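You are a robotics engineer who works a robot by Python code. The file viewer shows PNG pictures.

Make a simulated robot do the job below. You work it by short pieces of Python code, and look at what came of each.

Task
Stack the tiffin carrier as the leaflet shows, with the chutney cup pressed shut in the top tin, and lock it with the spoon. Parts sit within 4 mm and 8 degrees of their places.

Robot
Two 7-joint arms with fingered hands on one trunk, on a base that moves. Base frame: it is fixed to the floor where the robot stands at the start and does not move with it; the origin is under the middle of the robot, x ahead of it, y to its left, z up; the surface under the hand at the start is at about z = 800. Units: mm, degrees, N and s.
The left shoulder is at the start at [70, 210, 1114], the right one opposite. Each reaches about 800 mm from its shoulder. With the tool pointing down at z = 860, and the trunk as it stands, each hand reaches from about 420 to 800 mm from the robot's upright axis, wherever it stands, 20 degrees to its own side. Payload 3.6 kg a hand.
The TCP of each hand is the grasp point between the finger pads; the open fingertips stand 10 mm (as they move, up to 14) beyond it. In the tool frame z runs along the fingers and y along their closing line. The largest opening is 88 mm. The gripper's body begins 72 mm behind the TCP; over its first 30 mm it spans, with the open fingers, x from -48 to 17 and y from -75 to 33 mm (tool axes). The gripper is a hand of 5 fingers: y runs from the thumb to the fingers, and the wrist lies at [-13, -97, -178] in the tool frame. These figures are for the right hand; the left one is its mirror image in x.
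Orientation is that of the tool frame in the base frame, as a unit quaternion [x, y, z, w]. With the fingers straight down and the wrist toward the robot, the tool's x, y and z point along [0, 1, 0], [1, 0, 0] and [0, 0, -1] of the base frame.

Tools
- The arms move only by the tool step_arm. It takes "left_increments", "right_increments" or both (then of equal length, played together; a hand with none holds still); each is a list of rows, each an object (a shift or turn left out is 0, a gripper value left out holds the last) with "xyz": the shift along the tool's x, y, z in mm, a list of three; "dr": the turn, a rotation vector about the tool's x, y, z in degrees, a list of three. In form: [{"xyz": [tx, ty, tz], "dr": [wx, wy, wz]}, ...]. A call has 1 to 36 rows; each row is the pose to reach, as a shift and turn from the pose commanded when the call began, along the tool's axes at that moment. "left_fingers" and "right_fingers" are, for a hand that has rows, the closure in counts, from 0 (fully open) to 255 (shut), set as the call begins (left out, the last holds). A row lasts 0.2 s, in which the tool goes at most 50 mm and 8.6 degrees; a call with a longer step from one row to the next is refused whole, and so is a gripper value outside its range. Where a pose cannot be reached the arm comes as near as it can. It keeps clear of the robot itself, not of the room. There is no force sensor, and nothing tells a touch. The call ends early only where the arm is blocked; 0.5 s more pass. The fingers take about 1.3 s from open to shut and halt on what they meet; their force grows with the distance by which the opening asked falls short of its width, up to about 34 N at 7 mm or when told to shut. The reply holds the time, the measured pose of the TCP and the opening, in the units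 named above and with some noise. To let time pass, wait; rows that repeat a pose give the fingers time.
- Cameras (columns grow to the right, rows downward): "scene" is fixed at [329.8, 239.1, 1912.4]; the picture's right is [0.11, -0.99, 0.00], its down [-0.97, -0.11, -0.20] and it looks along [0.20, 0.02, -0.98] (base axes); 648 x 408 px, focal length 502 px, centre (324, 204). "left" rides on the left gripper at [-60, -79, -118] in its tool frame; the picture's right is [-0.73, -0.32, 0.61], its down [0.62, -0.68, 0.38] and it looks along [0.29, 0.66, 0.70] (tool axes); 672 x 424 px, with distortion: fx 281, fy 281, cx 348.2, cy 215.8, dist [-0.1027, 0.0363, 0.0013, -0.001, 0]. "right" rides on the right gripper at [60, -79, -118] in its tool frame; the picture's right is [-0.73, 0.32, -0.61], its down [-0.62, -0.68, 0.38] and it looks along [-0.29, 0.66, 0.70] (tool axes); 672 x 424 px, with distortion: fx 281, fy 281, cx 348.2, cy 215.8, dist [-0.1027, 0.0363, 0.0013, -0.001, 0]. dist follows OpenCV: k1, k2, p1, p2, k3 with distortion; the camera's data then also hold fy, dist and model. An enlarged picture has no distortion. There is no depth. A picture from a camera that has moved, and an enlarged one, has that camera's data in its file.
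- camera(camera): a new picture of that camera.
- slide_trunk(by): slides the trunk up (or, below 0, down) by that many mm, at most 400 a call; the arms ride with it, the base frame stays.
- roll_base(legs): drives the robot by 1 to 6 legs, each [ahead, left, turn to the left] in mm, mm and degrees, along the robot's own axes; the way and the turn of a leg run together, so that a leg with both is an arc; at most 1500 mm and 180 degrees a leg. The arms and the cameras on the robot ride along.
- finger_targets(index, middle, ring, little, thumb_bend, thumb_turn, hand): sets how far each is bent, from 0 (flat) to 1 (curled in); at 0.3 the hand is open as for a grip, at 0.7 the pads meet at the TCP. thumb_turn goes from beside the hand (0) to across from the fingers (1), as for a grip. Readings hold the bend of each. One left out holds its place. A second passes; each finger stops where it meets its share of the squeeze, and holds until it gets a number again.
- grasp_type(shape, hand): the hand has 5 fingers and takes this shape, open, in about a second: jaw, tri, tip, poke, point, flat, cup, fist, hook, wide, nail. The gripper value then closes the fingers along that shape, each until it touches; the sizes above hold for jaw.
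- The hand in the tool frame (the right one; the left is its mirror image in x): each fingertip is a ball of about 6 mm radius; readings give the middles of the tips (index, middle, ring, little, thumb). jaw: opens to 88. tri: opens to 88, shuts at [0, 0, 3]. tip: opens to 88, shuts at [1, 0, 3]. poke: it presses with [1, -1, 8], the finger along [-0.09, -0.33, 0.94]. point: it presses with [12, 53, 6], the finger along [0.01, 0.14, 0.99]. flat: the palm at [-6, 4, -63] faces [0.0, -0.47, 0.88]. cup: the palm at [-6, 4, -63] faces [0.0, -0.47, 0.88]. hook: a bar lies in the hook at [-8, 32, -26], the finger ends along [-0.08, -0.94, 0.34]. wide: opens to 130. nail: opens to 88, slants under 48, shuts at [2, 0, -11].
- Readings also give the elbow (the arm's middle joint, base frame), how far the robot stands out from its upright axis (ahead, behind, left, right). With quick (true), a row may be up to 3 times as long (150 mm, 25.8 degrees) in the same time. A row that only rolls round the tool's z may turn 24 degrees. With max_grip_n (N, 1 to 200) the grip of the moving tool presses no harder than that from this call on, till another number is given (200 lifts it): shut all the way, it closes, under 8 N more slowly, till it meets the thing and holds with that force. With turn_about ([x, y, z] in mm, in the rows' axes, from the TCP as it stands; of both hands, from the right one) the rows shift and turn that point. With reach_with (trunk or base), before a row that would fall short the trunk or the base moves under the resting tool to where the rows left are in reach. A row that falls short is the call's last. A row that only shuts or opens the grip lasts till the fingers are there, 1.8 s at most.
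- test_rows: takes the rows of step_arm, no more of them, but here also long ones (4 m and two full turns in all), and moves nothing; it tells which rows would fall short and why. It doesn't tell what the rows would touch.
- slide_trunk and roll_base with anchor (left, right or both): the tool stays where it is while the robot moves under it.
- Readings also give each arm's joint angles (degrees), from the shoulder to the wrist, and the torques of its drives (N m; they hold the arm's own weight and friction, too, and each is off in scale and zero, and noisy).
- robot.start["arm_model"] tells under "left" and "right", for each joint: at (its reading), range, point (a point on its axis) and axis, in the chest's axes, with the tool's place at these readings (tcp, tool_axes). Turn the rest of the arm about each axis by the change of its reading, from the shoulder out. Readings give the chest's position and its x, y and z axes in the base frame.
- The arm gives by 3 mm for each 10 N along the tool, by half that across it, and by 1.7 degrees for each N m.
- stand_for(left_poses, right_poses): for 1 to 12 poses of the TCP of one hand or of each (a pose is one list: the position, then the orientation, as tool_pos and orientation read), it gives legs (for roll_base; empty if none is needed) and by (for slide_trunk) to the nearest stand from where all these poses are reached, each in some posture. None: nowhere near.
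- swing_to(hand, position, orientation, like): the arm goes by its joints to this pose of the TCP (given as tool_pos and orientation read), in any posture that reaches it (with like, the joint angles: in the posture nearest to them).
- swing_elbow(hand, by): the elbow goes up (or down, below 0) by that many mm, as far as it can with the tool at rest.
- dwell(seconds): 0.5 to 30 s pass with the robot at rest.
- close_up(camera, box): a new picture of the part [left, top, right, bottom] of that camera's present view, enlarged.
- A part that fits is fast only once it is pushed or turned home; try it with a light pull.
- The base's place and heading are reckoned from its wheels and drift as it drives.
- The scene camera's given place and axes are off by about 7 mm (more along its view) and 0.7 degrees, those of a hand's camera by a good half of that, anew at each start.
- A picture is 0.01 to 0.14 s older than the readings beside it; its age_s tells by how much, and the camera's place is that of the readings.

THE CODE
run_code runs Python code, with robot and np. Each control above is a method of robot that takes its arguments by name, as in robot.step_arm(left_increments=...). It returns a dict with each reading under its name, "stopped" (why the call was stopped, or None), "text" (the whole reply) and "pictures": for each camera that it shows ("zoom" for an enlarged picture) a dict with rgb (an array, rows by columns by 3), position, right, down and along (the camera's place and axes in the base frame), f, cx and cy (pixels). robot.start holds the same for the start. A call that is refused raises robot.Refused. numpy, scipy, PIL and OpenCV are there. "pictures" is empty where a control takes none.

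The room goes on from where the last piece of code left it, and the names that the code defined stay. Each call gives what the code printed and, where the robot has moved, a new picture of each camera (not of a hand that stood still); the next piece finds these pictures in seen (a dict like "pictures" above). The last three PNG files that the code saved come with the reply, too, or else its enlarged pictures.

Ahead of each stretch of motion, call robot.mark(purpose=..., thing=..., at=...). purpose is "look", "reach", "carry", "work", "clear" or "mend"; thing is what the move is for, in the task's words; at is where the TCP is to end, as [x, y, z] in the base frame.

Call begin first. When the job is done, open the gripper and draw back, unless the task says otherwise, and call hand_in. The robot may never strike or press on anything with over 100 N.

Request:
begin()

```text
The code runs in /workdir/runs/start0.
time: 0.0
left_tool_pos: [379.6, 431.5, 1112.1]
left_orientation: [0.707, 0.707, 0.0, 0.0]
left_finger_gap: 87.8
left_shape: jaw
left_bend: [0.3, 0.3, 0.3, 0.3, 0.3, 0.97]
left_fingertips: [[-4.6, 48.8, 1.5], [9.0, 49.8, 2.9], [22.0, 50.5, 0.1], [35.8, 48.3, -16.1], [-0.4, -49.5, 1.0]]
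left_joint angles: [40.4, 121.6, -24.2, 117.7, 112.1, -59.7, 13.8]
left_joint torques: [1.95, 7.99, 4.31, -2.75, -0.07, 0.51, 0.07]
left_elbow: [-6.0, 479.1, 1246.8]
right_tool_pos: [534.3, -13.5, 1033.3]
right_orientation: [0.707, 0.707, -0.001, 0.0]
right_finger_gap: 87.6
right_shape: jaw
right_bend: [0.3, 0.3, 0.3, 0.3, 0.3, 0.97]
right_fingertips: [[4.5, 49.4, 1.6], [-8.6, 50.6, 2.8], [-22.8, 50.3, 0.2], [-36.5, 48.3, -15.9], [0.7, -49.8, 0.9]]
right_joint angles: [110.3, 23.5, -96.4, 102.4, 72.0, -80.9, 81.2]
right_joint torques: [11.18, 0.88, 5.19, -2.15, -0.69, 0.01, 0.23]
right_elbow: [346.9, -304.9, 1209.5]
trunk travel left (down, up): [-650.0, 290.0]
robot x, y, heading: [2.0, 0.7, -0.1]
stands out: [599.0, 267.0, 550.0, 364.0]
chest position: [2.0, 1.7, 1114.0]
chest axes: [[1.0, 0.0, -0.002], [0.0, 1.0, -0.0013], [0.002, 0.0013, 1.0]]
at 0 s; pictures: scene, right, left
```

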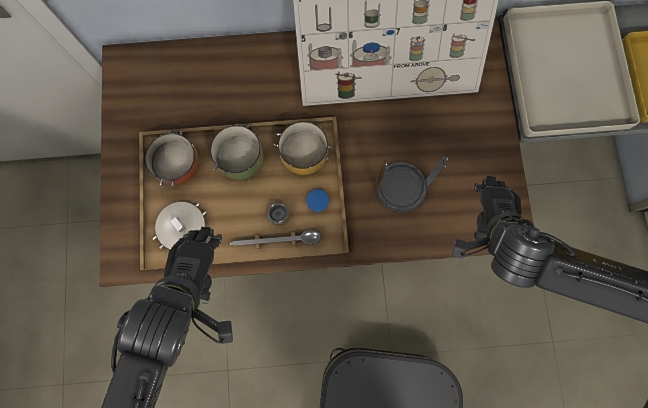

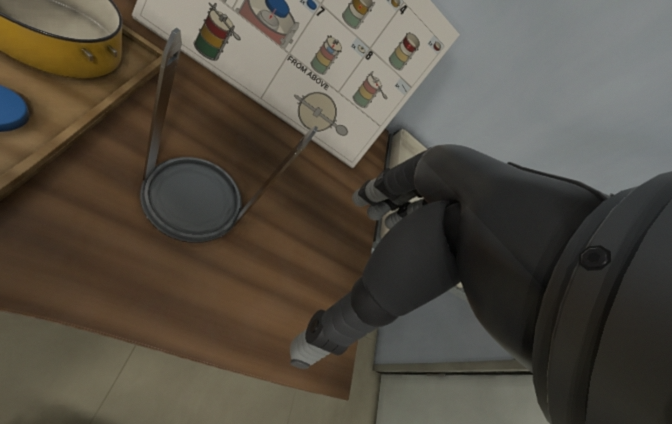

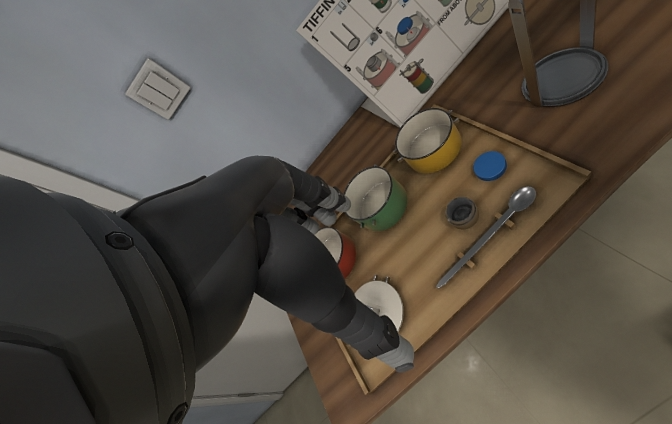

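```python
from PIL import Image
import json
def save(p,name,scale=1):
    im=Image.fromarray(p['rgb'])
    if scale!=1: im=im.resize((int(im.width*scale),int(im.height*scale)),Image.LANCZOS)
    im.save(name)
def zoom(cam,box,name):
    r=robot.close_up(camera=cam,box=box)
    p=r['pictures']['zoom']
    save(p,name)
    return p
z1=zoom('scene',[285,0,505,110],'z1.png')
z2=zoom('scene',[130,105,360,280],'z2.png')
z3=zoom('scene',[360,140,470,225],'z3.png')
print({k:v for k,v in z1.items() if k!='rgb'}, z1['rgb'].shape)
print(robot.start.keys())
print(robot.start['arm_model'])
for c,p in robot.start['pictures'].items():
    print(c,{k:v for k,v in p.items() if k!='rgb'})
```

```text
{'position': array([ 329.8,  239.1, 1912.4]), 'right': array([ 0.1128, -0.9936,  0.    ]), 'down': array([-0.9736, -0.1106, -0.1999]), 'along': array([ 0.1986,  0.0226, -0.9798]), 'f': 1478.3, 'cx': 114.9, 'cy': 600.9, 'age_s': 0.03} (408, 648, 3)
dict_keys(['stopped', 'text', 'time', 'left_tool_pos', 'left_orientation', 'left_finger_gap', 'left_shape', 'left_bend', 'left_fingertips', 'left_joint angles', 'left_joint torques', 'left_elbow', 'right_tool_pos', 'right_orientation', 'right_finger_gap', 'right_shape', 'right_bend', 'right_fingertips', 'right_joint angles', 'right_joint torques', 'right_elbow', 'trunk travel left (down, up)', 'robot x, y, heading', 'stands out', 'chest position', 'chest axes', 'pictures', 'arm_model'])
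{'left': {'at': [40.38, 121.56, -24.18, 117.69, 112.1, -59.7, 13.81], 'range': [[-66.0, 170.0], [-23.0, 147.0], [-147.0, 147.0], [2.0, 144.0], [-164.0, 164.0], [-81.0, 81.0], [-172.0, 172.0]], 'point': [[67.8, 140.9, 0.5], [67.8, 208.8, 0.6], [36.5, 287.2, 37.3], [-9.7, 476.3, 132.5], [84.6, 481.9, 156.9], [277.3, 441.1, 177.6], [310.5, 441.2, 133.8]], 'axis': [[0.0, -1.0, -0.0013], [0.7604, -0.0008, 0.6494], [0.3399, -0.8516, -0.3991], [0.1933, 0.4786, -0.8565], [-0.9729, 0.2062, -0.1043], [-0.1901, -0.9708, -0.1461], [-0.6043, -0.0016, 0.7967]], 'slides': [False, False, False, False, False, False, False], 'tcp': [374.7, 428.9, 0.1], 'tool_axes': [[-0.0001, 1.0, 0.0019], [1.0, 0.0001, 0.0032], [0.0032, 0.0019, -1.0]]}, 'right': {'at': [110.33, 23.51, -96.38, 102.36, 72.02, -80.87, 81.19], 'range': [[-66.0, 170.0], [-23.0, 147.0], [-147.0, 147.0], [2.0, 144.0], [-164.0, 164.0], [-81.0, 81.0], [-172.0, 172.0]], 'point': [[67.8, -143.8, 0.1], [67.8, -211.7, 0.0], [146.8, -248.5, 29.4], [343.3, -307.7, 99.2], [390.5, -222.5, 105.4], [433.4, -29.2, 98.7], [466.6, -29.2, 54.8]], 'axis': [[0.0, -1.0, -0.0013], [0.3494, 0.0012, -0.937], [0.8592, -0.3993, 0.3199], [-0.3057, 0.1006, 0.9468], [0.2168, 0.9756, -0.0337], [0.7875, -0.1544, 0.5967], [0.6041, 0.0009, -0.7969]], 'slides': [False, False, False, False, False, False, False], 'tcp': [530.8, -16.4, -78.9], 'tool_axes': [[0.0004, 1.0, 0.0014], [1.0, -0.0004, 0.0028], [0.0028, 0.0014, -1.0]]}}
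scene {'position': array([ 329.8,  239.1, 1912.4]), 'right': array([ 0.1128, -0.9936,  0.    ]), 'down': array([-0.9736, -0.1106, -0.1999]), 'along': array([ 0.1986,  0.0226, -0.9798]), 'f': 501.9, 'cx': 324.0, 'cy': 204.0, 'age_s': 0.03}
right {'position': array([ 454.6,   45.5, 1151. ]), 'right': array([ 0.324 , -0.7264,  0.6062]), 'down': array([-0.6822, -0.6233, -0.3823]), 'along': array([ 0.6555, -0.2896, -0.6974]), 'f': 281.0, 'cx': 348.2, 'cy': 215.8, 'fy': 281.0, 'dist': array([-0.1027,  0.0363,  0.0013, -0.001 ,  0.    ]), 'model': 'radial', 'age_s': 0.041}
left {'position': array([ 301.1,  371.8, 1228.5]), 'right': array([-0.3219, -0.7263, -0.6073]), 'down': array([-0.6815,  0.6231, -0.3838]), 'along': array([ 0.6572,  0.2903, -0.6956]), 'f': 281.0, 'cx': 348.2, 'cy': 215.8, 'fy': 281.0, 'dist': array([-0.1027,  0.0363,  0.0013, -0.001 ,  0.    ]), 'model': 'radial', 'age_s': 0.036}
at 0 s; pictures: z1.png, z2.png, z3.png
```

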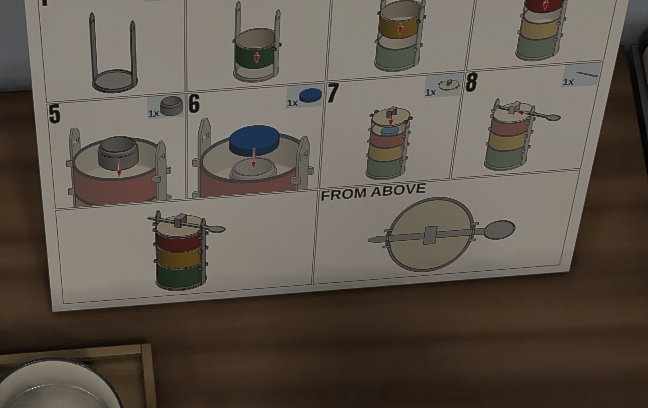

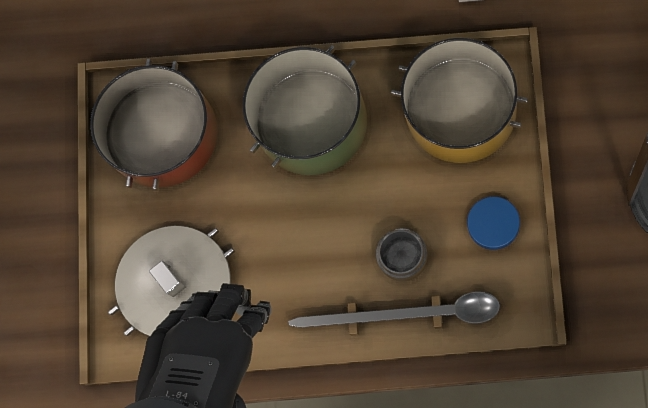

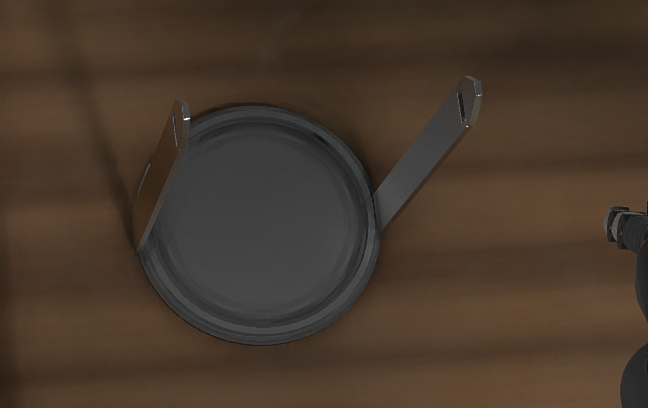

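```python
za=zoom('right',[130,0,470,175],'z1.png')
zb=zoom('left',[290,0,510,130],'z2.png')
zc=zoom('scene',[295,25,405,105],'z3.png')
```

```text
at 0 s; pictures: z1.png, z2.png, z3.png
```

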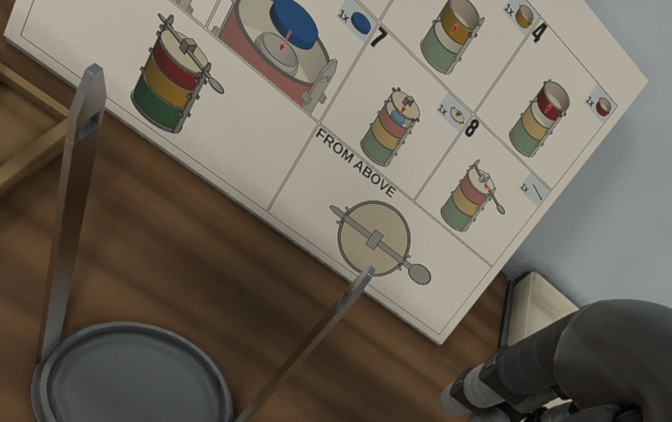

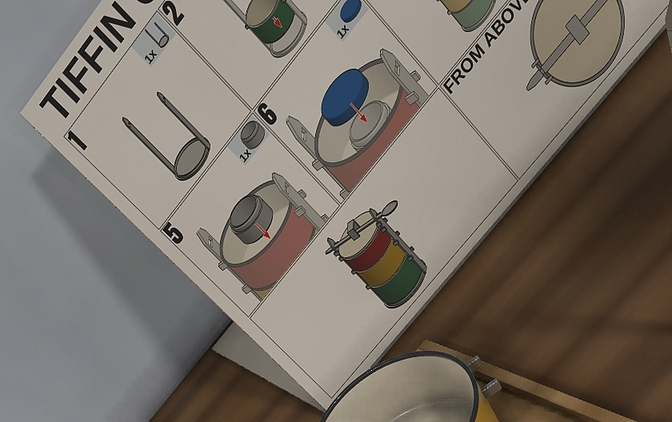

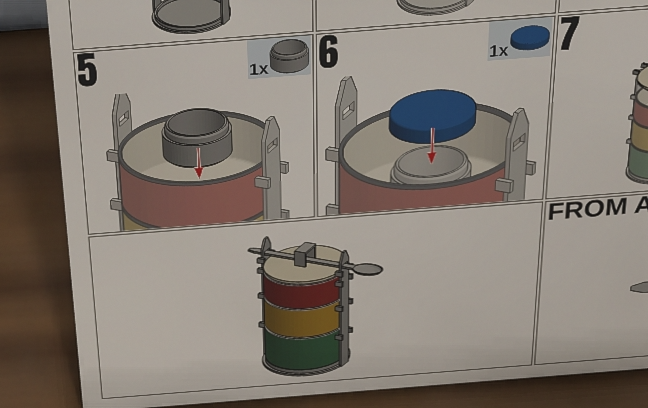

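```python
za=zoom('scene',[390,20,498,100],'z1.png')
zb=zoom('right',[120,15,340,255],'z2.png')
zc=zoom('left',[490,0,630,120],'z3.png')
```

```text
at 0 s; pictures: z1.png, z2.png, z3.png
```

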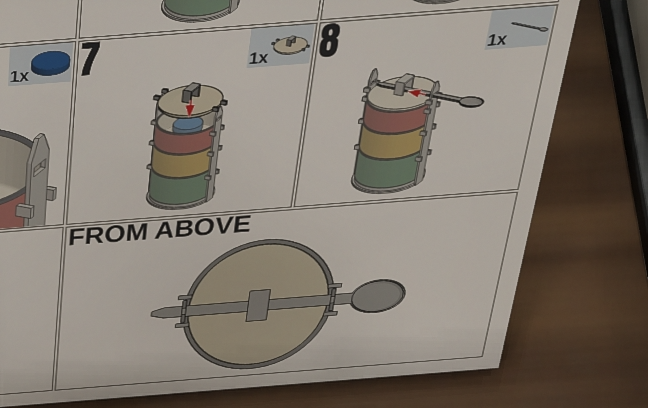

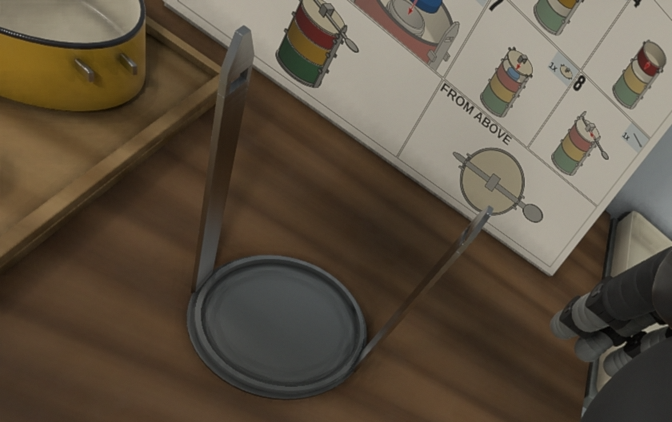

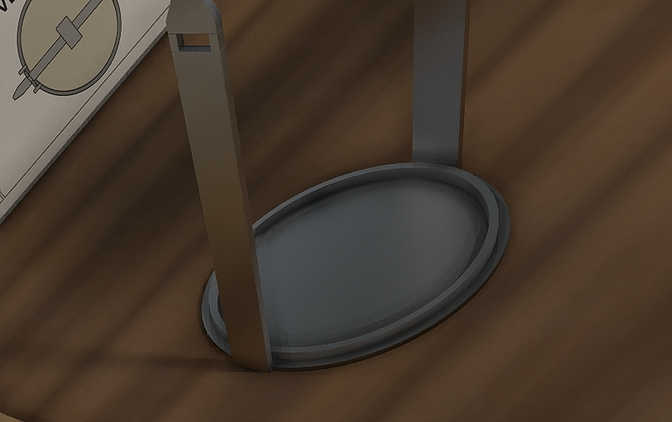

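```python
Z={}
Z['s_red']=zoom('scene',[135,120,215,195],'z1.png')
Z['s_green']=zoom('scene',[197,115,277,190],'z2.png')
Z['s_yel']=zoom('scene',[263,110,343,185],'z3.png')
for k in Z: print(k,{a:v for a,v in Z[k].items() if a!='rgb'})
```

```text
s_red {'position': array([ 329.8,  239.1, 1912.4]), 'right': array([ 0.1128, -0.9936,  0.    ]), 'down': array([-0.9736, -0.1106, -0.1999]), 'along': array([ 0.1986,  0.0226, -0.9798]), 'f': 2730.3, 'cx': 1134.6, 'cy': 457.0, 'age_s': 0.03}
s_green {'position': array([ 329.8,  239.1, 1912.4]), 'right': array([ 0.1128, -0.9936,  0.    ]), 'down': array([-0.9736, -0.1106, -0.1999]), 'along': array([ 0.1986,  0.0226, -0.9798]), 'f': 2730.3, 'cx': 797.3, 'cy': 484.2, 'age_s': 0.03}
s_yel {'position': array([ 329.8,  239.1, 1912.4]), 'right': array([ 0.1128, -0.9936,  0.    ]), 'down': array([-0.9736, -0.1106, -0.1999]), 'along': array([ 0.1986,  0.0226, -0.9798]), 'f': 2730.3, 'cx': 438.2, 'cy': 511.4, 'age_s': 0.03}
at 0 s; pictures: z1.png, z2.png, z3.png
```

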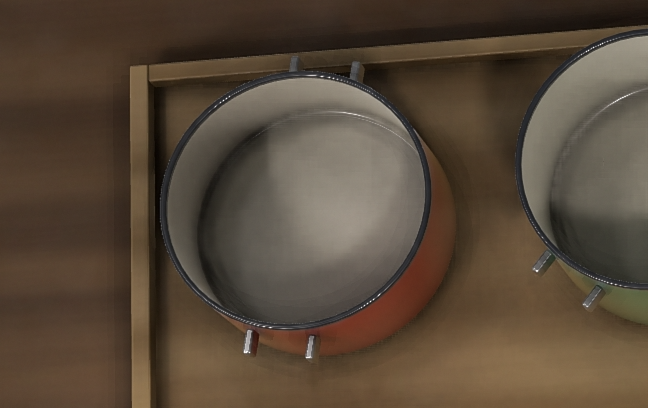

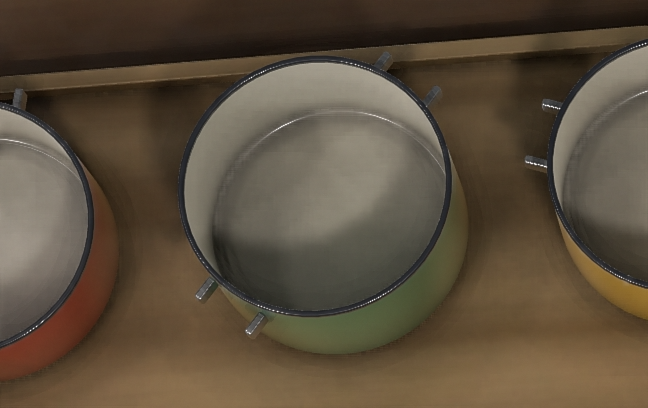

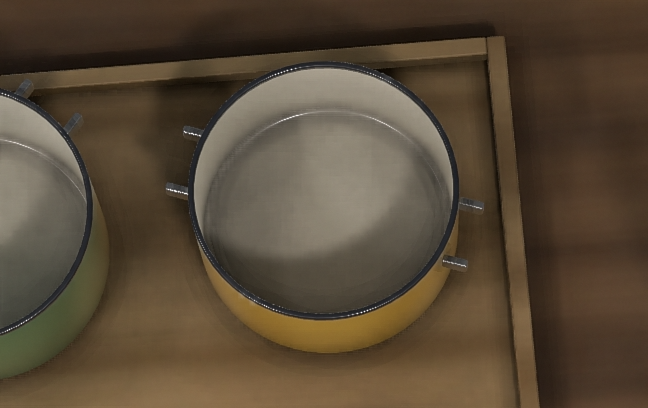

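```python
Z['s_lid']=zoom('scene',[140,190,220,260],'z1.png')
Z['s_cup']=zoom('scene',[255,178,345,235],'z2.png')
Z['s_spoon']=zoom('scene',[222,205,332,270],'z3.png')
```

```text
at 0 s; pictures: z1.png, z2.png, z3.png
```

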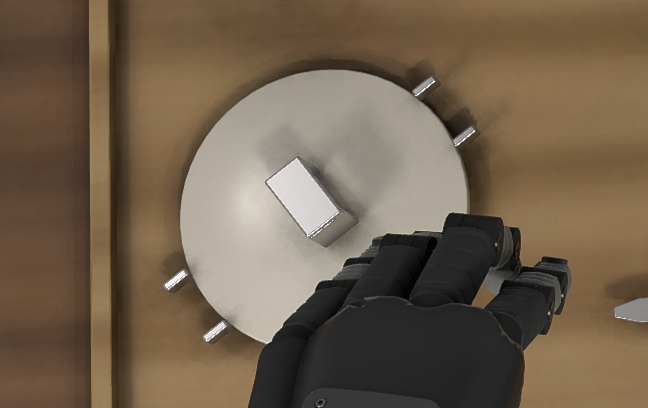

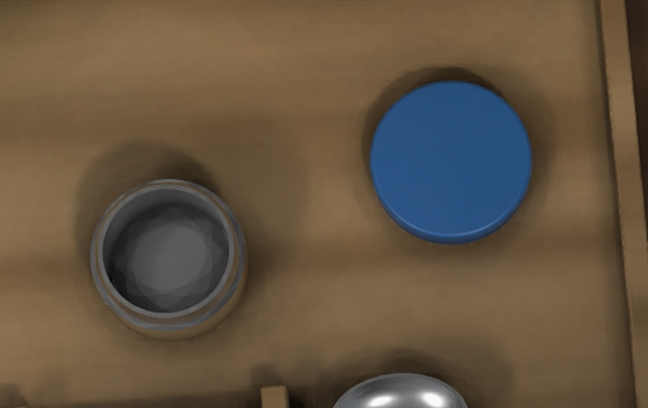

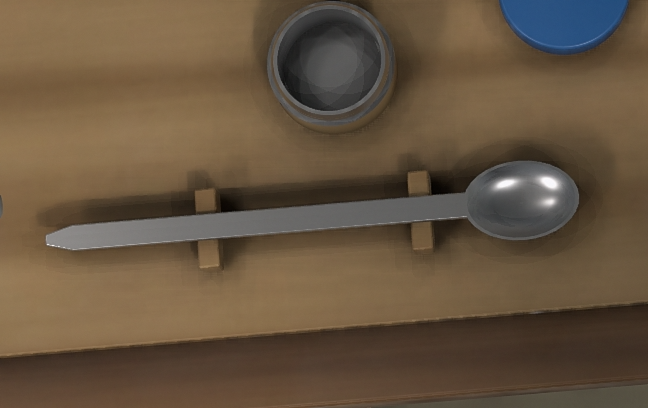

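```python
Z['l_tins']=zoom('left',[320,95,480,250],'z1.png')
Z['l_cup']=zoom('left',[425,140,545,240],'z2.png')
Z['l_spoon']=zoom('left',[420,175,560,300],'z3.png')
for k in ['l_tins']: print(k,{a:v for a,v in Z[k].items() if a!='rgb'})
```

```text
l_tins {'position': array([ 301.1,  371.8, 1228.5]), 'right': array([-0.3219, -0.7263, -0.6073]), 'down': array([-0.6815,  0.6231, -0.3838]), 'along': array([ 0.6572,  0.2903, -0.6956]), 'f': 737.4, 'cx': 193.2, 'cy': 330.6, 'age_s': 0.036}
at 0 s; pictures: z1.png, z2.png, z3.png
```

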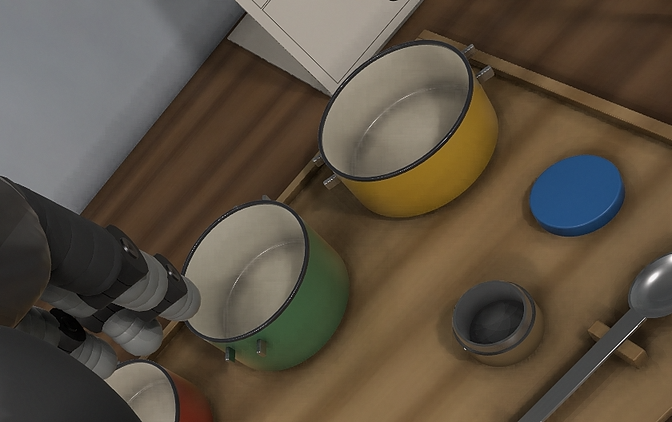

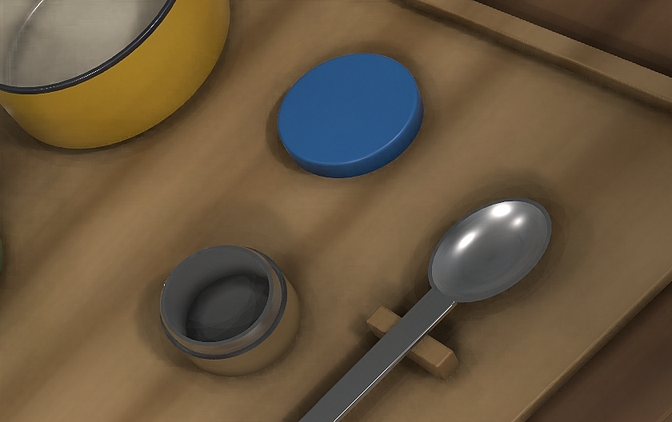

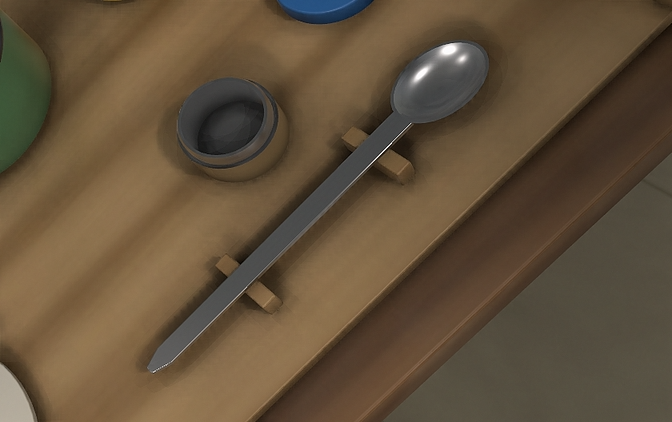

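```python
import cv2
from scipy.spatial.transform import Rotation as Rot
from scipy.optimize import least_squares
np.set_printoptions(precision=2,suppress=True,linewidth=160)
def camR(p):
    R=np.array([p['right'],p['down'],p['along']]).T
    U,_,V=np.linalg.svd(R); return U@V
def ray0(p,uv):
    uv=np.array(uv,float)
    if 'dist' in p and p.get('dist') is not None:
        K=np.array([[p['f'],0,p['cx']],[0,p['fy'],p['cy']],[0,0,1]])
        n=cv2.undistortPoints(uv.reshape(1,1,2),K,np.array(p['dist'])).ravel()
    else: n=(uv-[p['cx'],p['cy']])/p['f']
    d=camR(p)@np.array([n[0],n[1],1]); return np.array(p['position'],float),d/np.linalg.norm(d)
def tri0(obs):
    A=np.zeros((3,3));b=np.zeros(3);rs=[]
    for p,uv in obs:
        o,d=ray0(p,uv);M=np.eye(3)-np.outer(d,d);A+=M;b+=M@o;rs.append((o,M))
    X=np.linalg.solve(A,b);return X,[round(float(np.linalg.norm(M@(X-o))),1) for o,M in rs]
def onz0(p,uv,z):
    o,d=ray0(p,uv);return o+d*(z-o[2])/d[2]
S0=robot.start['pictures']
Z['s_frame']=z3;Z['r_frame']=zb;Z['l_frame']=zc
print('tipL',tri0([(z3,(181,103)),(zb,(243,28))]))
print('tipR',tri0([(z3,(472,79)),(zb,(489,208))]))
print('base',tri0([(z3,(260,222)),(zb,(279,323)),(zc,(355,262))]))
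print('cap',tri0([(Z['s_cup'],(451,158)),(Z['l_cup'],(348,109))]))
print('cup',tri0([(Z['s_cup'],(166,250)),(Z['l_cup'],(220,294))]))
print('spoon tip',tri0([(Z['s_spoon'],(47,240)),(Z['l_spoon'],(150,369))]))
print('spoon end',tri0([(Z['s_spoon'],(578,196)),(Z['l_spoon'],(481,45))]))
print('yel',tri0([(Z['s_yel'],(324,191)),(Z['l_tins'],(396,111))]))
print('green',tri0([(Z['s_green'],(315,186)),(Z['l_tins'],(245,270))]))
print('red',onz0(Z['s_red'],(296,200),860))
print('lid',onz0(Z['s_lid'],(324,208),815))
for i in range(3):
    r=robot.camera(camera='left'); print(r.keys() if i==0 else '', r['pictures']['left']['position'], r['pictures']['left']['along'])
print(r['text'])
```

```text
tipL (array([ 608.17,  153.32, 1012.11]), [3.4, 3.4])
tipR (array([ 626.13,   44.98, 1017.94]), [0.4, 0.4])
base (array([616.97,  99.93, 816.91]), [6.5, 6.2, 3.7])
cap (array([557.64, 282.55, 835.55]), [4.6, 4.6])
cup (array([513.39, 361.5 , 862.19]), [3.1, 3.1])
spoon tip (array([434.07, 447.27, 880.54]), [0.9, 0.9])
spoon end (array([479.5 , 268.31, 841.15]), [5.5, 5.5])
yel (array([664.84, 324.87, 874.79]), [2.2, 2.2])
green (array([634.86, 463.37, 887.03]), [0.7, 0.7])
red [609.7  609.43 860.  ]
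lid [467.65 575.36 815.  ]
dict_keys(['stopped', 'text', 'taken', 'pictures']) [ 301.1  371.8 1228.5] [ 0.66  0.29 -0.7 ]
 [ 301.1  371.8 1228.5] [ 0.66  0.29 -0.7 ]
 [ 301.1  371.8 1228.5] [ 0.66  0.29 -0.7 ]
taken
at 0 s; pictures: none, as the robot has not moved
```

```python
AM=robot.start['arm_model']
def rodr(a,t):
    K=np.array([[0,-a[2],a[1]],[a[2],0,-a[0]],[-a[1],a[0],0]]);return np.eye(3)+np.sin(t)*K+(1-np.cos(t))*K@K
class Arm:
    def __init__(s,h):
        m=AM[h];s.q0=np.array(m['at']);s.rng=np.array(m['range']);s.P=np.array(m['point']);A=np.array(m['axis']);s.A=A/np.linalg.norm(A,axis=1)[:,None]
        s.t=np.array(m['tcp']);R=np.array(m['tool_axes']).T;U,_,V=np.linalg.svd(R);s.R=U@V
    def fk(s,q,full=False):
        R=np.eye(3);t=np.zeros(3);Ps=[];As=[]
        for i in range(7):
            Ps.append(R@s.P[i]+t);As.append(R@s.A[i])
            Ri=rodr(s.A[i],np.radians(q[i]-s.q0[i]));t=t+R@(s.P[i]-Ri@s.P[i]);R=R@Ri
        if full: return R@s.t+t,R@s.R,np.array(Ps),np.array(As)
        return R@s.t+t,R@s.R
    def ik(s,p,R,q,it=60,margin=3):
        q=np.array(q,float);lo=s.rng[:,0]+margin;hi=s.rng[:,1]-margin;q=np.clip(q,lo,hi)
        for k in range(it):
            t,Rt,Ps,As=s.fk(q,True)
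            e=np.r_[p-t,200*Rot.from_matrix(R@Rt.T).as_rotvec()]
            if np.linalg.norm(e)<0.3: break
            J=np.r_[np.cross(As,t-Ps).T,200*As.T]
            act=np.ones(7,bool)
            for _ in range(3):
                Ja=J*act;dq=np.degrees(Ja.T@np.linalg.solve(Ja@Ja.T+100*np.eye(6),e))
                bad=((q<=lo+1e-6)&(dq<0))|((q>=hi-1e-6)&(dq>0))
                if not bad.any():break
                act&=~bad
            m=np.abs(dq).max()
            if m>15:dq*=15/m
            q=np.clip(q+dq,lo,hi)
        return q,np.linalg.norm(e)
ARM={h:Arm(h) for h in('left','right')}
R0=np.array([[0,1,0],[1,0,0],[0,0,-1.]]).T
def Rz(a): return Rot.from_euler('z',a,degrees=True).as_matrix()
def Ryaw(a): return Rz(a)@R0
def tochest(p,R,st):
    Rc=Rz(st[2]);return Rc.T@(np.array(p,float)-[st[0],st[1],st[3]]),Rc.T@R
for h in ARM:
    print(h,ARM[h].fk(ARM[h].q0)[0])
# table edge, base front
for uv in [(101,286),(350,266),(534,250),(390,349),(330,358),(455,375)]:
    print(uv,onz0(S0['scene'],uv,800),onz0(S0['scene'],uv,250))
def Q(R): return list(Rot.from_matrix(R).as_quat())
tins=[([635,463,860],57.6),([665,325,850],-8),([610,609,845],86.7),([617,100,860],11),([617,100,1100],11),([468,575,830],43.5),([513,361,825],11),([557,282,815],11)]
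sp=[([470,310,825],11),([650,-90,1000],11),([630,10,1000],11)]
P=lambda L:[list(p)+Q(Ryaw(a)) for p,a in L]
for kw in [dict(left_poses=P(tins)),dict(right_poses=P(tins)),dict(left_poses=P(tins),right_poses=P(sp)),dict(right_poses=P(tins+sp))]:
    try: print(robot.stand_for(**kw)['text'])
    except Exception as e: print(e)
```

```text
left [374.7 428.9   0.1]
right [530.8 -16.4 -78.9]
(101, 286) [318.17 729.1  800.  ] [312.42 971.38 250.  ]
(350, 266) [423.03 191.97 800.  ] [469.13 168.67 250.  ]
(534, 250) [ 504.32 -210.36  800.  ] [ 590.61 -432.58  250.  ]
(390, 349) [257.09  88.97 800.  ] [221.15  14.75 250.  ]
(330, 358) [224.28 214.28 800.  ] [172.11 202.01 250.  ]
(455, 375) [219.79 -52.22 800.  ] [ 165.4  -196.26  250.  ]
legs: [[150.0, 0.0, 0.0]]
by: 0.0
legs: [[150.0, 450.0, 0.0]]
by: 0.0
legs: [[75.0, 150.0, 0.0], [0.0, 0.0, -15.0]]
by: 0.0
legs: [[225.0, 375.0, 0.0]]
by: 100.0
at 0 s; pictures: scene
```

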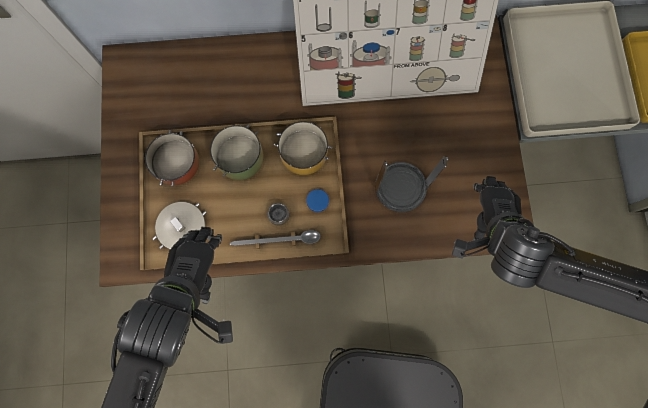

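```python
import time,itertools
def best_ik(h,p,R,st,seeds,margin=6):
    pc,Rc=tochest(p,R,st);best=None
    for s in seeds:
        q,e=ARM[h].ik(pc,Rc,s,it=40,margin=margin)
        if best is None or e<best[1]:best=(q,e)
        if e<1:break
    return best
# analytic-like scan over the elbow angle is replaced by a few seeds
seedsL=[ARM['left'].q0,[60,40,-60,80,60,-30,30],[30,30,-30,70,30,-20,0],[80,60,-90,60,90,-40,-40]]
seedsR=[ARM['right'].q0,[60,40,-60,80,60,-30,30],[30,30,-30,70,30,-20,0],[40,121,-24,117,112,-59,13]]
Lp=[([635,463,860],57.6),([635,463,980],50),([665,325,850],-8),([610,609,845],86.7),([617,100,860],11),([617,100,1100],11),([468,575,830],43.5),([513,361,825],11),([557,282,815],11)]
Rp=[([470,310,825],11),([650,-70,1000],11),([630,20,1000],11)]
t0=time.time()
for st in itertools.product([60,120],[0,100,200],[0,11],[1114,1214]):
    eL=[best_ik('left',p,Ryaw(a),st,seedsL)[1] for p,a in Lp]
    eR=[best_ik('right',p,Ryaw(a),st,seedsR)[1] for p,a in Rp]
    print(st,np.round(eL).astype(int),np.round(eR).astype(int))
print(time.time()-t0)
```

```text
(60, 0, 0, 1114) [0 0 0 0 0 0 0 0 0] [64  0  0]
(60, 0, 0, 1214) [0 0 0 0 0 0 0 0 0] [107   0   0]
(60, 0, 11, 1114) [0 0 0 0 0 0 0 0 0] [19  0  0]
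(60, 0, 11, 1214) [ 0  0  0 13  0  0  0  0  0] [19  0  0]
(60, 100, 0, 1114) [0 0 0 0 0 0 0 0 0] [2 0 0]
(60, 100, 0, 1214) [0 0 0 0 0 0 0 0 0] [0 0 0]
(60, 100, 11, 1114) [0 0 0 0 0 0 0 0 0] [0 0 0]
(60, 100, 11, 1214) [0 0 0 0 0 0 0 0 0] [0 0 0]
(60, 200, 0, 1114) [0 0 0 5 0 0 1 0 0] [0 0 0]
(60, 200, 0, 1214) [0 0 0 0 0 0 0 0 0] [0 0 0]
(60, 200, 11, 1114) [ 0  0  0  0  4 11  0  0  0] [0 0 0]
(60, 200, 11, 1214) [ 0  0  0  0 21  5  0  0  0] [0 0 0]
(120, 0, 0, 1114) [0 0 0 0 0 0 0 0 0] [65  0  0]
(120, 0, 0, 1214) [0 0 0 0 0 0 0 0 0] [74  0  0]
(120, 0, 11, 1114) [0 0 0 0 0 0 0 0 0] [33  0  0]
(120, 0, 11, 1214) [0 0 0 0 0 0 0 0 0] [30  0  0]
(120, 100, 0, 1114) [0 0 0 0 0 0 0 9 0] [17  0  0]
(120, 100, 0, 1214) [0 0 0 0 0 0 0 0 0] [14  0  0]
(120, 100, 11, 1114) [0 0 0 0 0 0 0 0 0] [0 0 0]
(120, 100, 11, 1214) [0 0 0 0 0 0 0 0 0] [0 0 0]
(120, 200, 0, 1114) [ 0  0  0  0  0  0 14  8  0] [0 0 0]
(120, 200, 0, 1214) [0 0 0 0 0 0 0 0 0] [0 0 0]
(120, 200, 11, 1114) [0 0 0 0 0 0 0 0 0] [0 0 0]
(120, 200, 11, 1214) [0 0 0 0 0 0 0 0 0] [0 0 0]
13.145231246948242
at 0 s; pictures: none, as the robot has not moved
```

```python
Z['l_yel']=zoom('left',[385,100,475,180],'z1.png')
Z['r_tipL']=zoom('right',[125,20,225,90],'z2.png')
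Z['r_yel']=zoom('right',[0,0,140,90],'z3.png')
```

```text
at 0 s; pictures: z1.png, z2.png, z3.png
```

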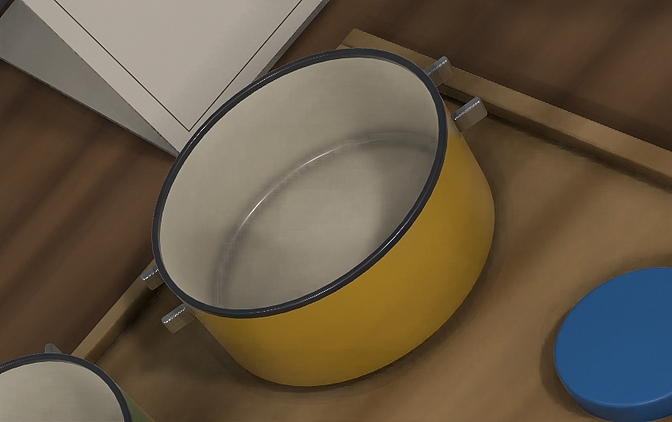

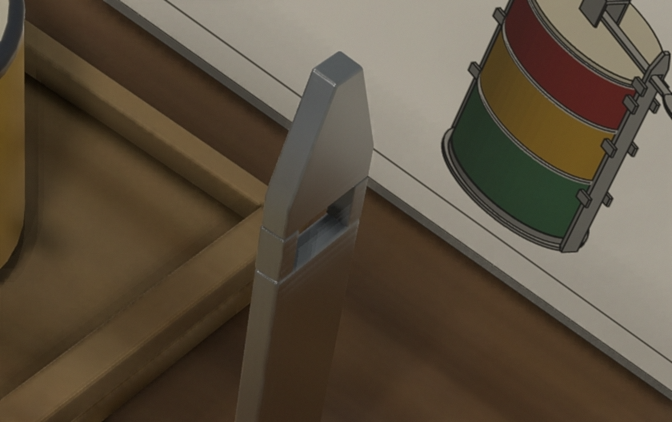

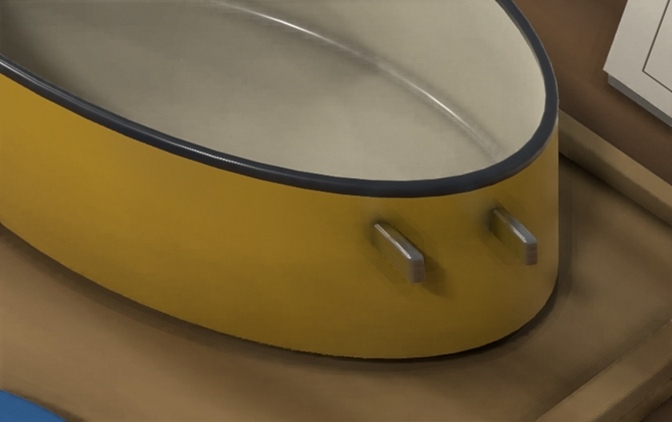

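```python
Z['l_lid']=zoom('left',[335,260,435,345],'z1.png')
Z['r_base']=zoom('right',[130,145,255,250],'z2.png')
Z['r_tipR']=zoom('right',[260,105,360,175],'z3.png')
```

```text
at 0 s; pictures: z1.png, z2.png, z3.png
```

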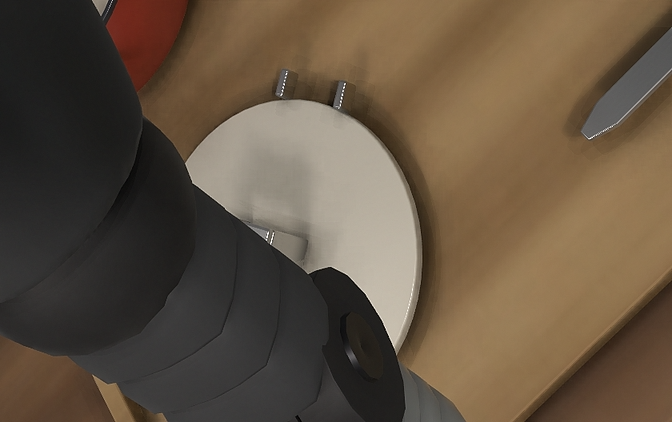

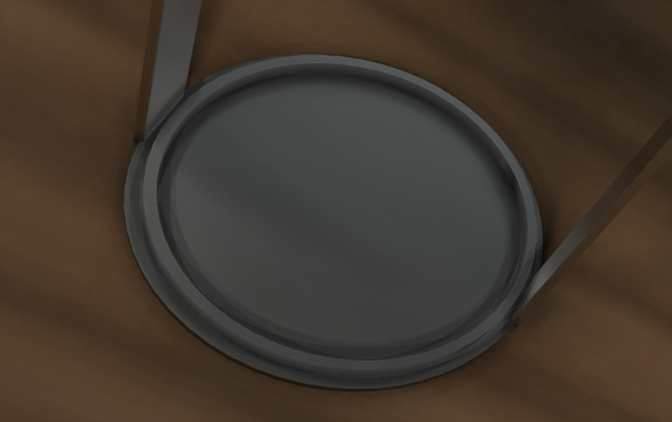

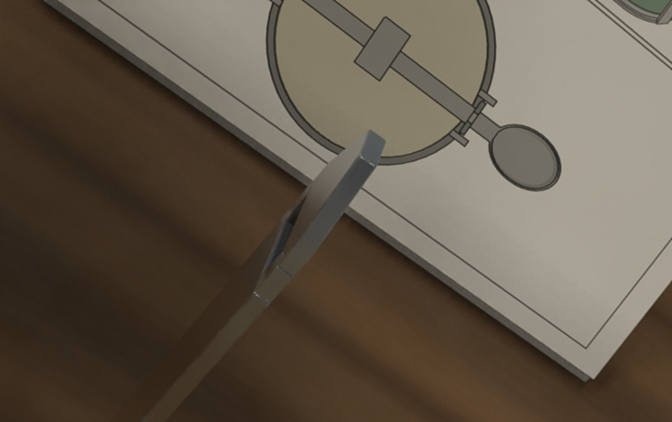

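```python
import pickle
def cu(cam,box):
    return robot.close_up(camera=cam,box=[int(round(b)) for b in box])['pictures']['zoom']
def mosaic(cam,box,zs=3.0):
    W,H=(648,408) if cam=='scene' else (672,424)
    tw,th=W/zs,H/zs
    ov=0.8 if cam!='scene' else 0.93
    nx=max(1,int(np.ceil((box[2]-box[0]-tw)/(tw*ov)))+1);ny=max(1,int(np.ceil((box[3]-box[1]-th)/(th*ov)))+1)
    xs=np.linspace(box[0],max(box[0],box[2]-tw),nx);ys=np.linspace(box[1],max(box[1],box[3]-th),ny)
    T=[cu(cam,[x,y,min(W,x+tw),min(H,y+th)]) for y in ys for x in xs]
    f=(501.9 if cam=='scene' else 281)*zs
    lo=np.min([[(0-t['cx'])/t['f'],(0-t['cy'])/t['f']] for t in T],0);hi=np.max([[(W-t['cx'])/t['f'],(H-t['cy'])/t['f']] for t in T],0)
    cx,cy=-lo*f;w,h=np.ceil((hi-lo)*f).astype(int)
    acc=np.zeros((h,w,3),np.float32);wt=np.zeros((h,w),np.float32)
    wy=np.minimum(np.arange(H),np.arange(H)[::-1]);wx=np.minimum(np.arange(W),np.arange(W)[::-1]);Wt=np.clip(np.minimum.outer(wy,wx)-1,0,30).astype(np.float32)
    for t in T:
        s=f/t['f'];M=np.array([[s,0,cx-s*t['cx']],[0,s,cy-s*t['cy']]])
        a=cv2.warpAffine(t['rgb'].astype(np.float32),M,(int(w),int(h)),flags=cv2.INTER_LINEAR);b=cv2.warpAffine(Wt,M,(int(w),int(h)))
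        acc+=a*b[...,None];wt+=b
    img=(acc/np.maximum(wt,1e-6)[...,None]).clip(0,255).astype(np.uint8)
    o={k:T[0][k] for k in('position','right','down','along')};o.update(rgb=img,f=f,cx=cx,cy=cy,cam=cam,ntiles=len(T))
    return o
t0=time.time()
V={}
V['s0']=mosaic('scene',[90,0,560,300],4)
print(time.time()-t0,V['s0']['ntiles'])
V['l0']=mosaic('left',[280,0,672,424],4)
V['r0']=mosaic('right',[0,0,480,424],4)
print(time.time()-t0)
for k in V: print(k,V[k]['rgb'].shape,V[k]['ntiles']);save(V[k],k+'.png',0.6)
```

```text
15.739256143569946 16
65.38033366203308
s0 (1200, 1880, 3) 16
l0 (1834, 1714, 3) 15
r0 (1827, 2082, 3) 20
at 0 s; pictures: s0.png, l0.png, r0.png
```

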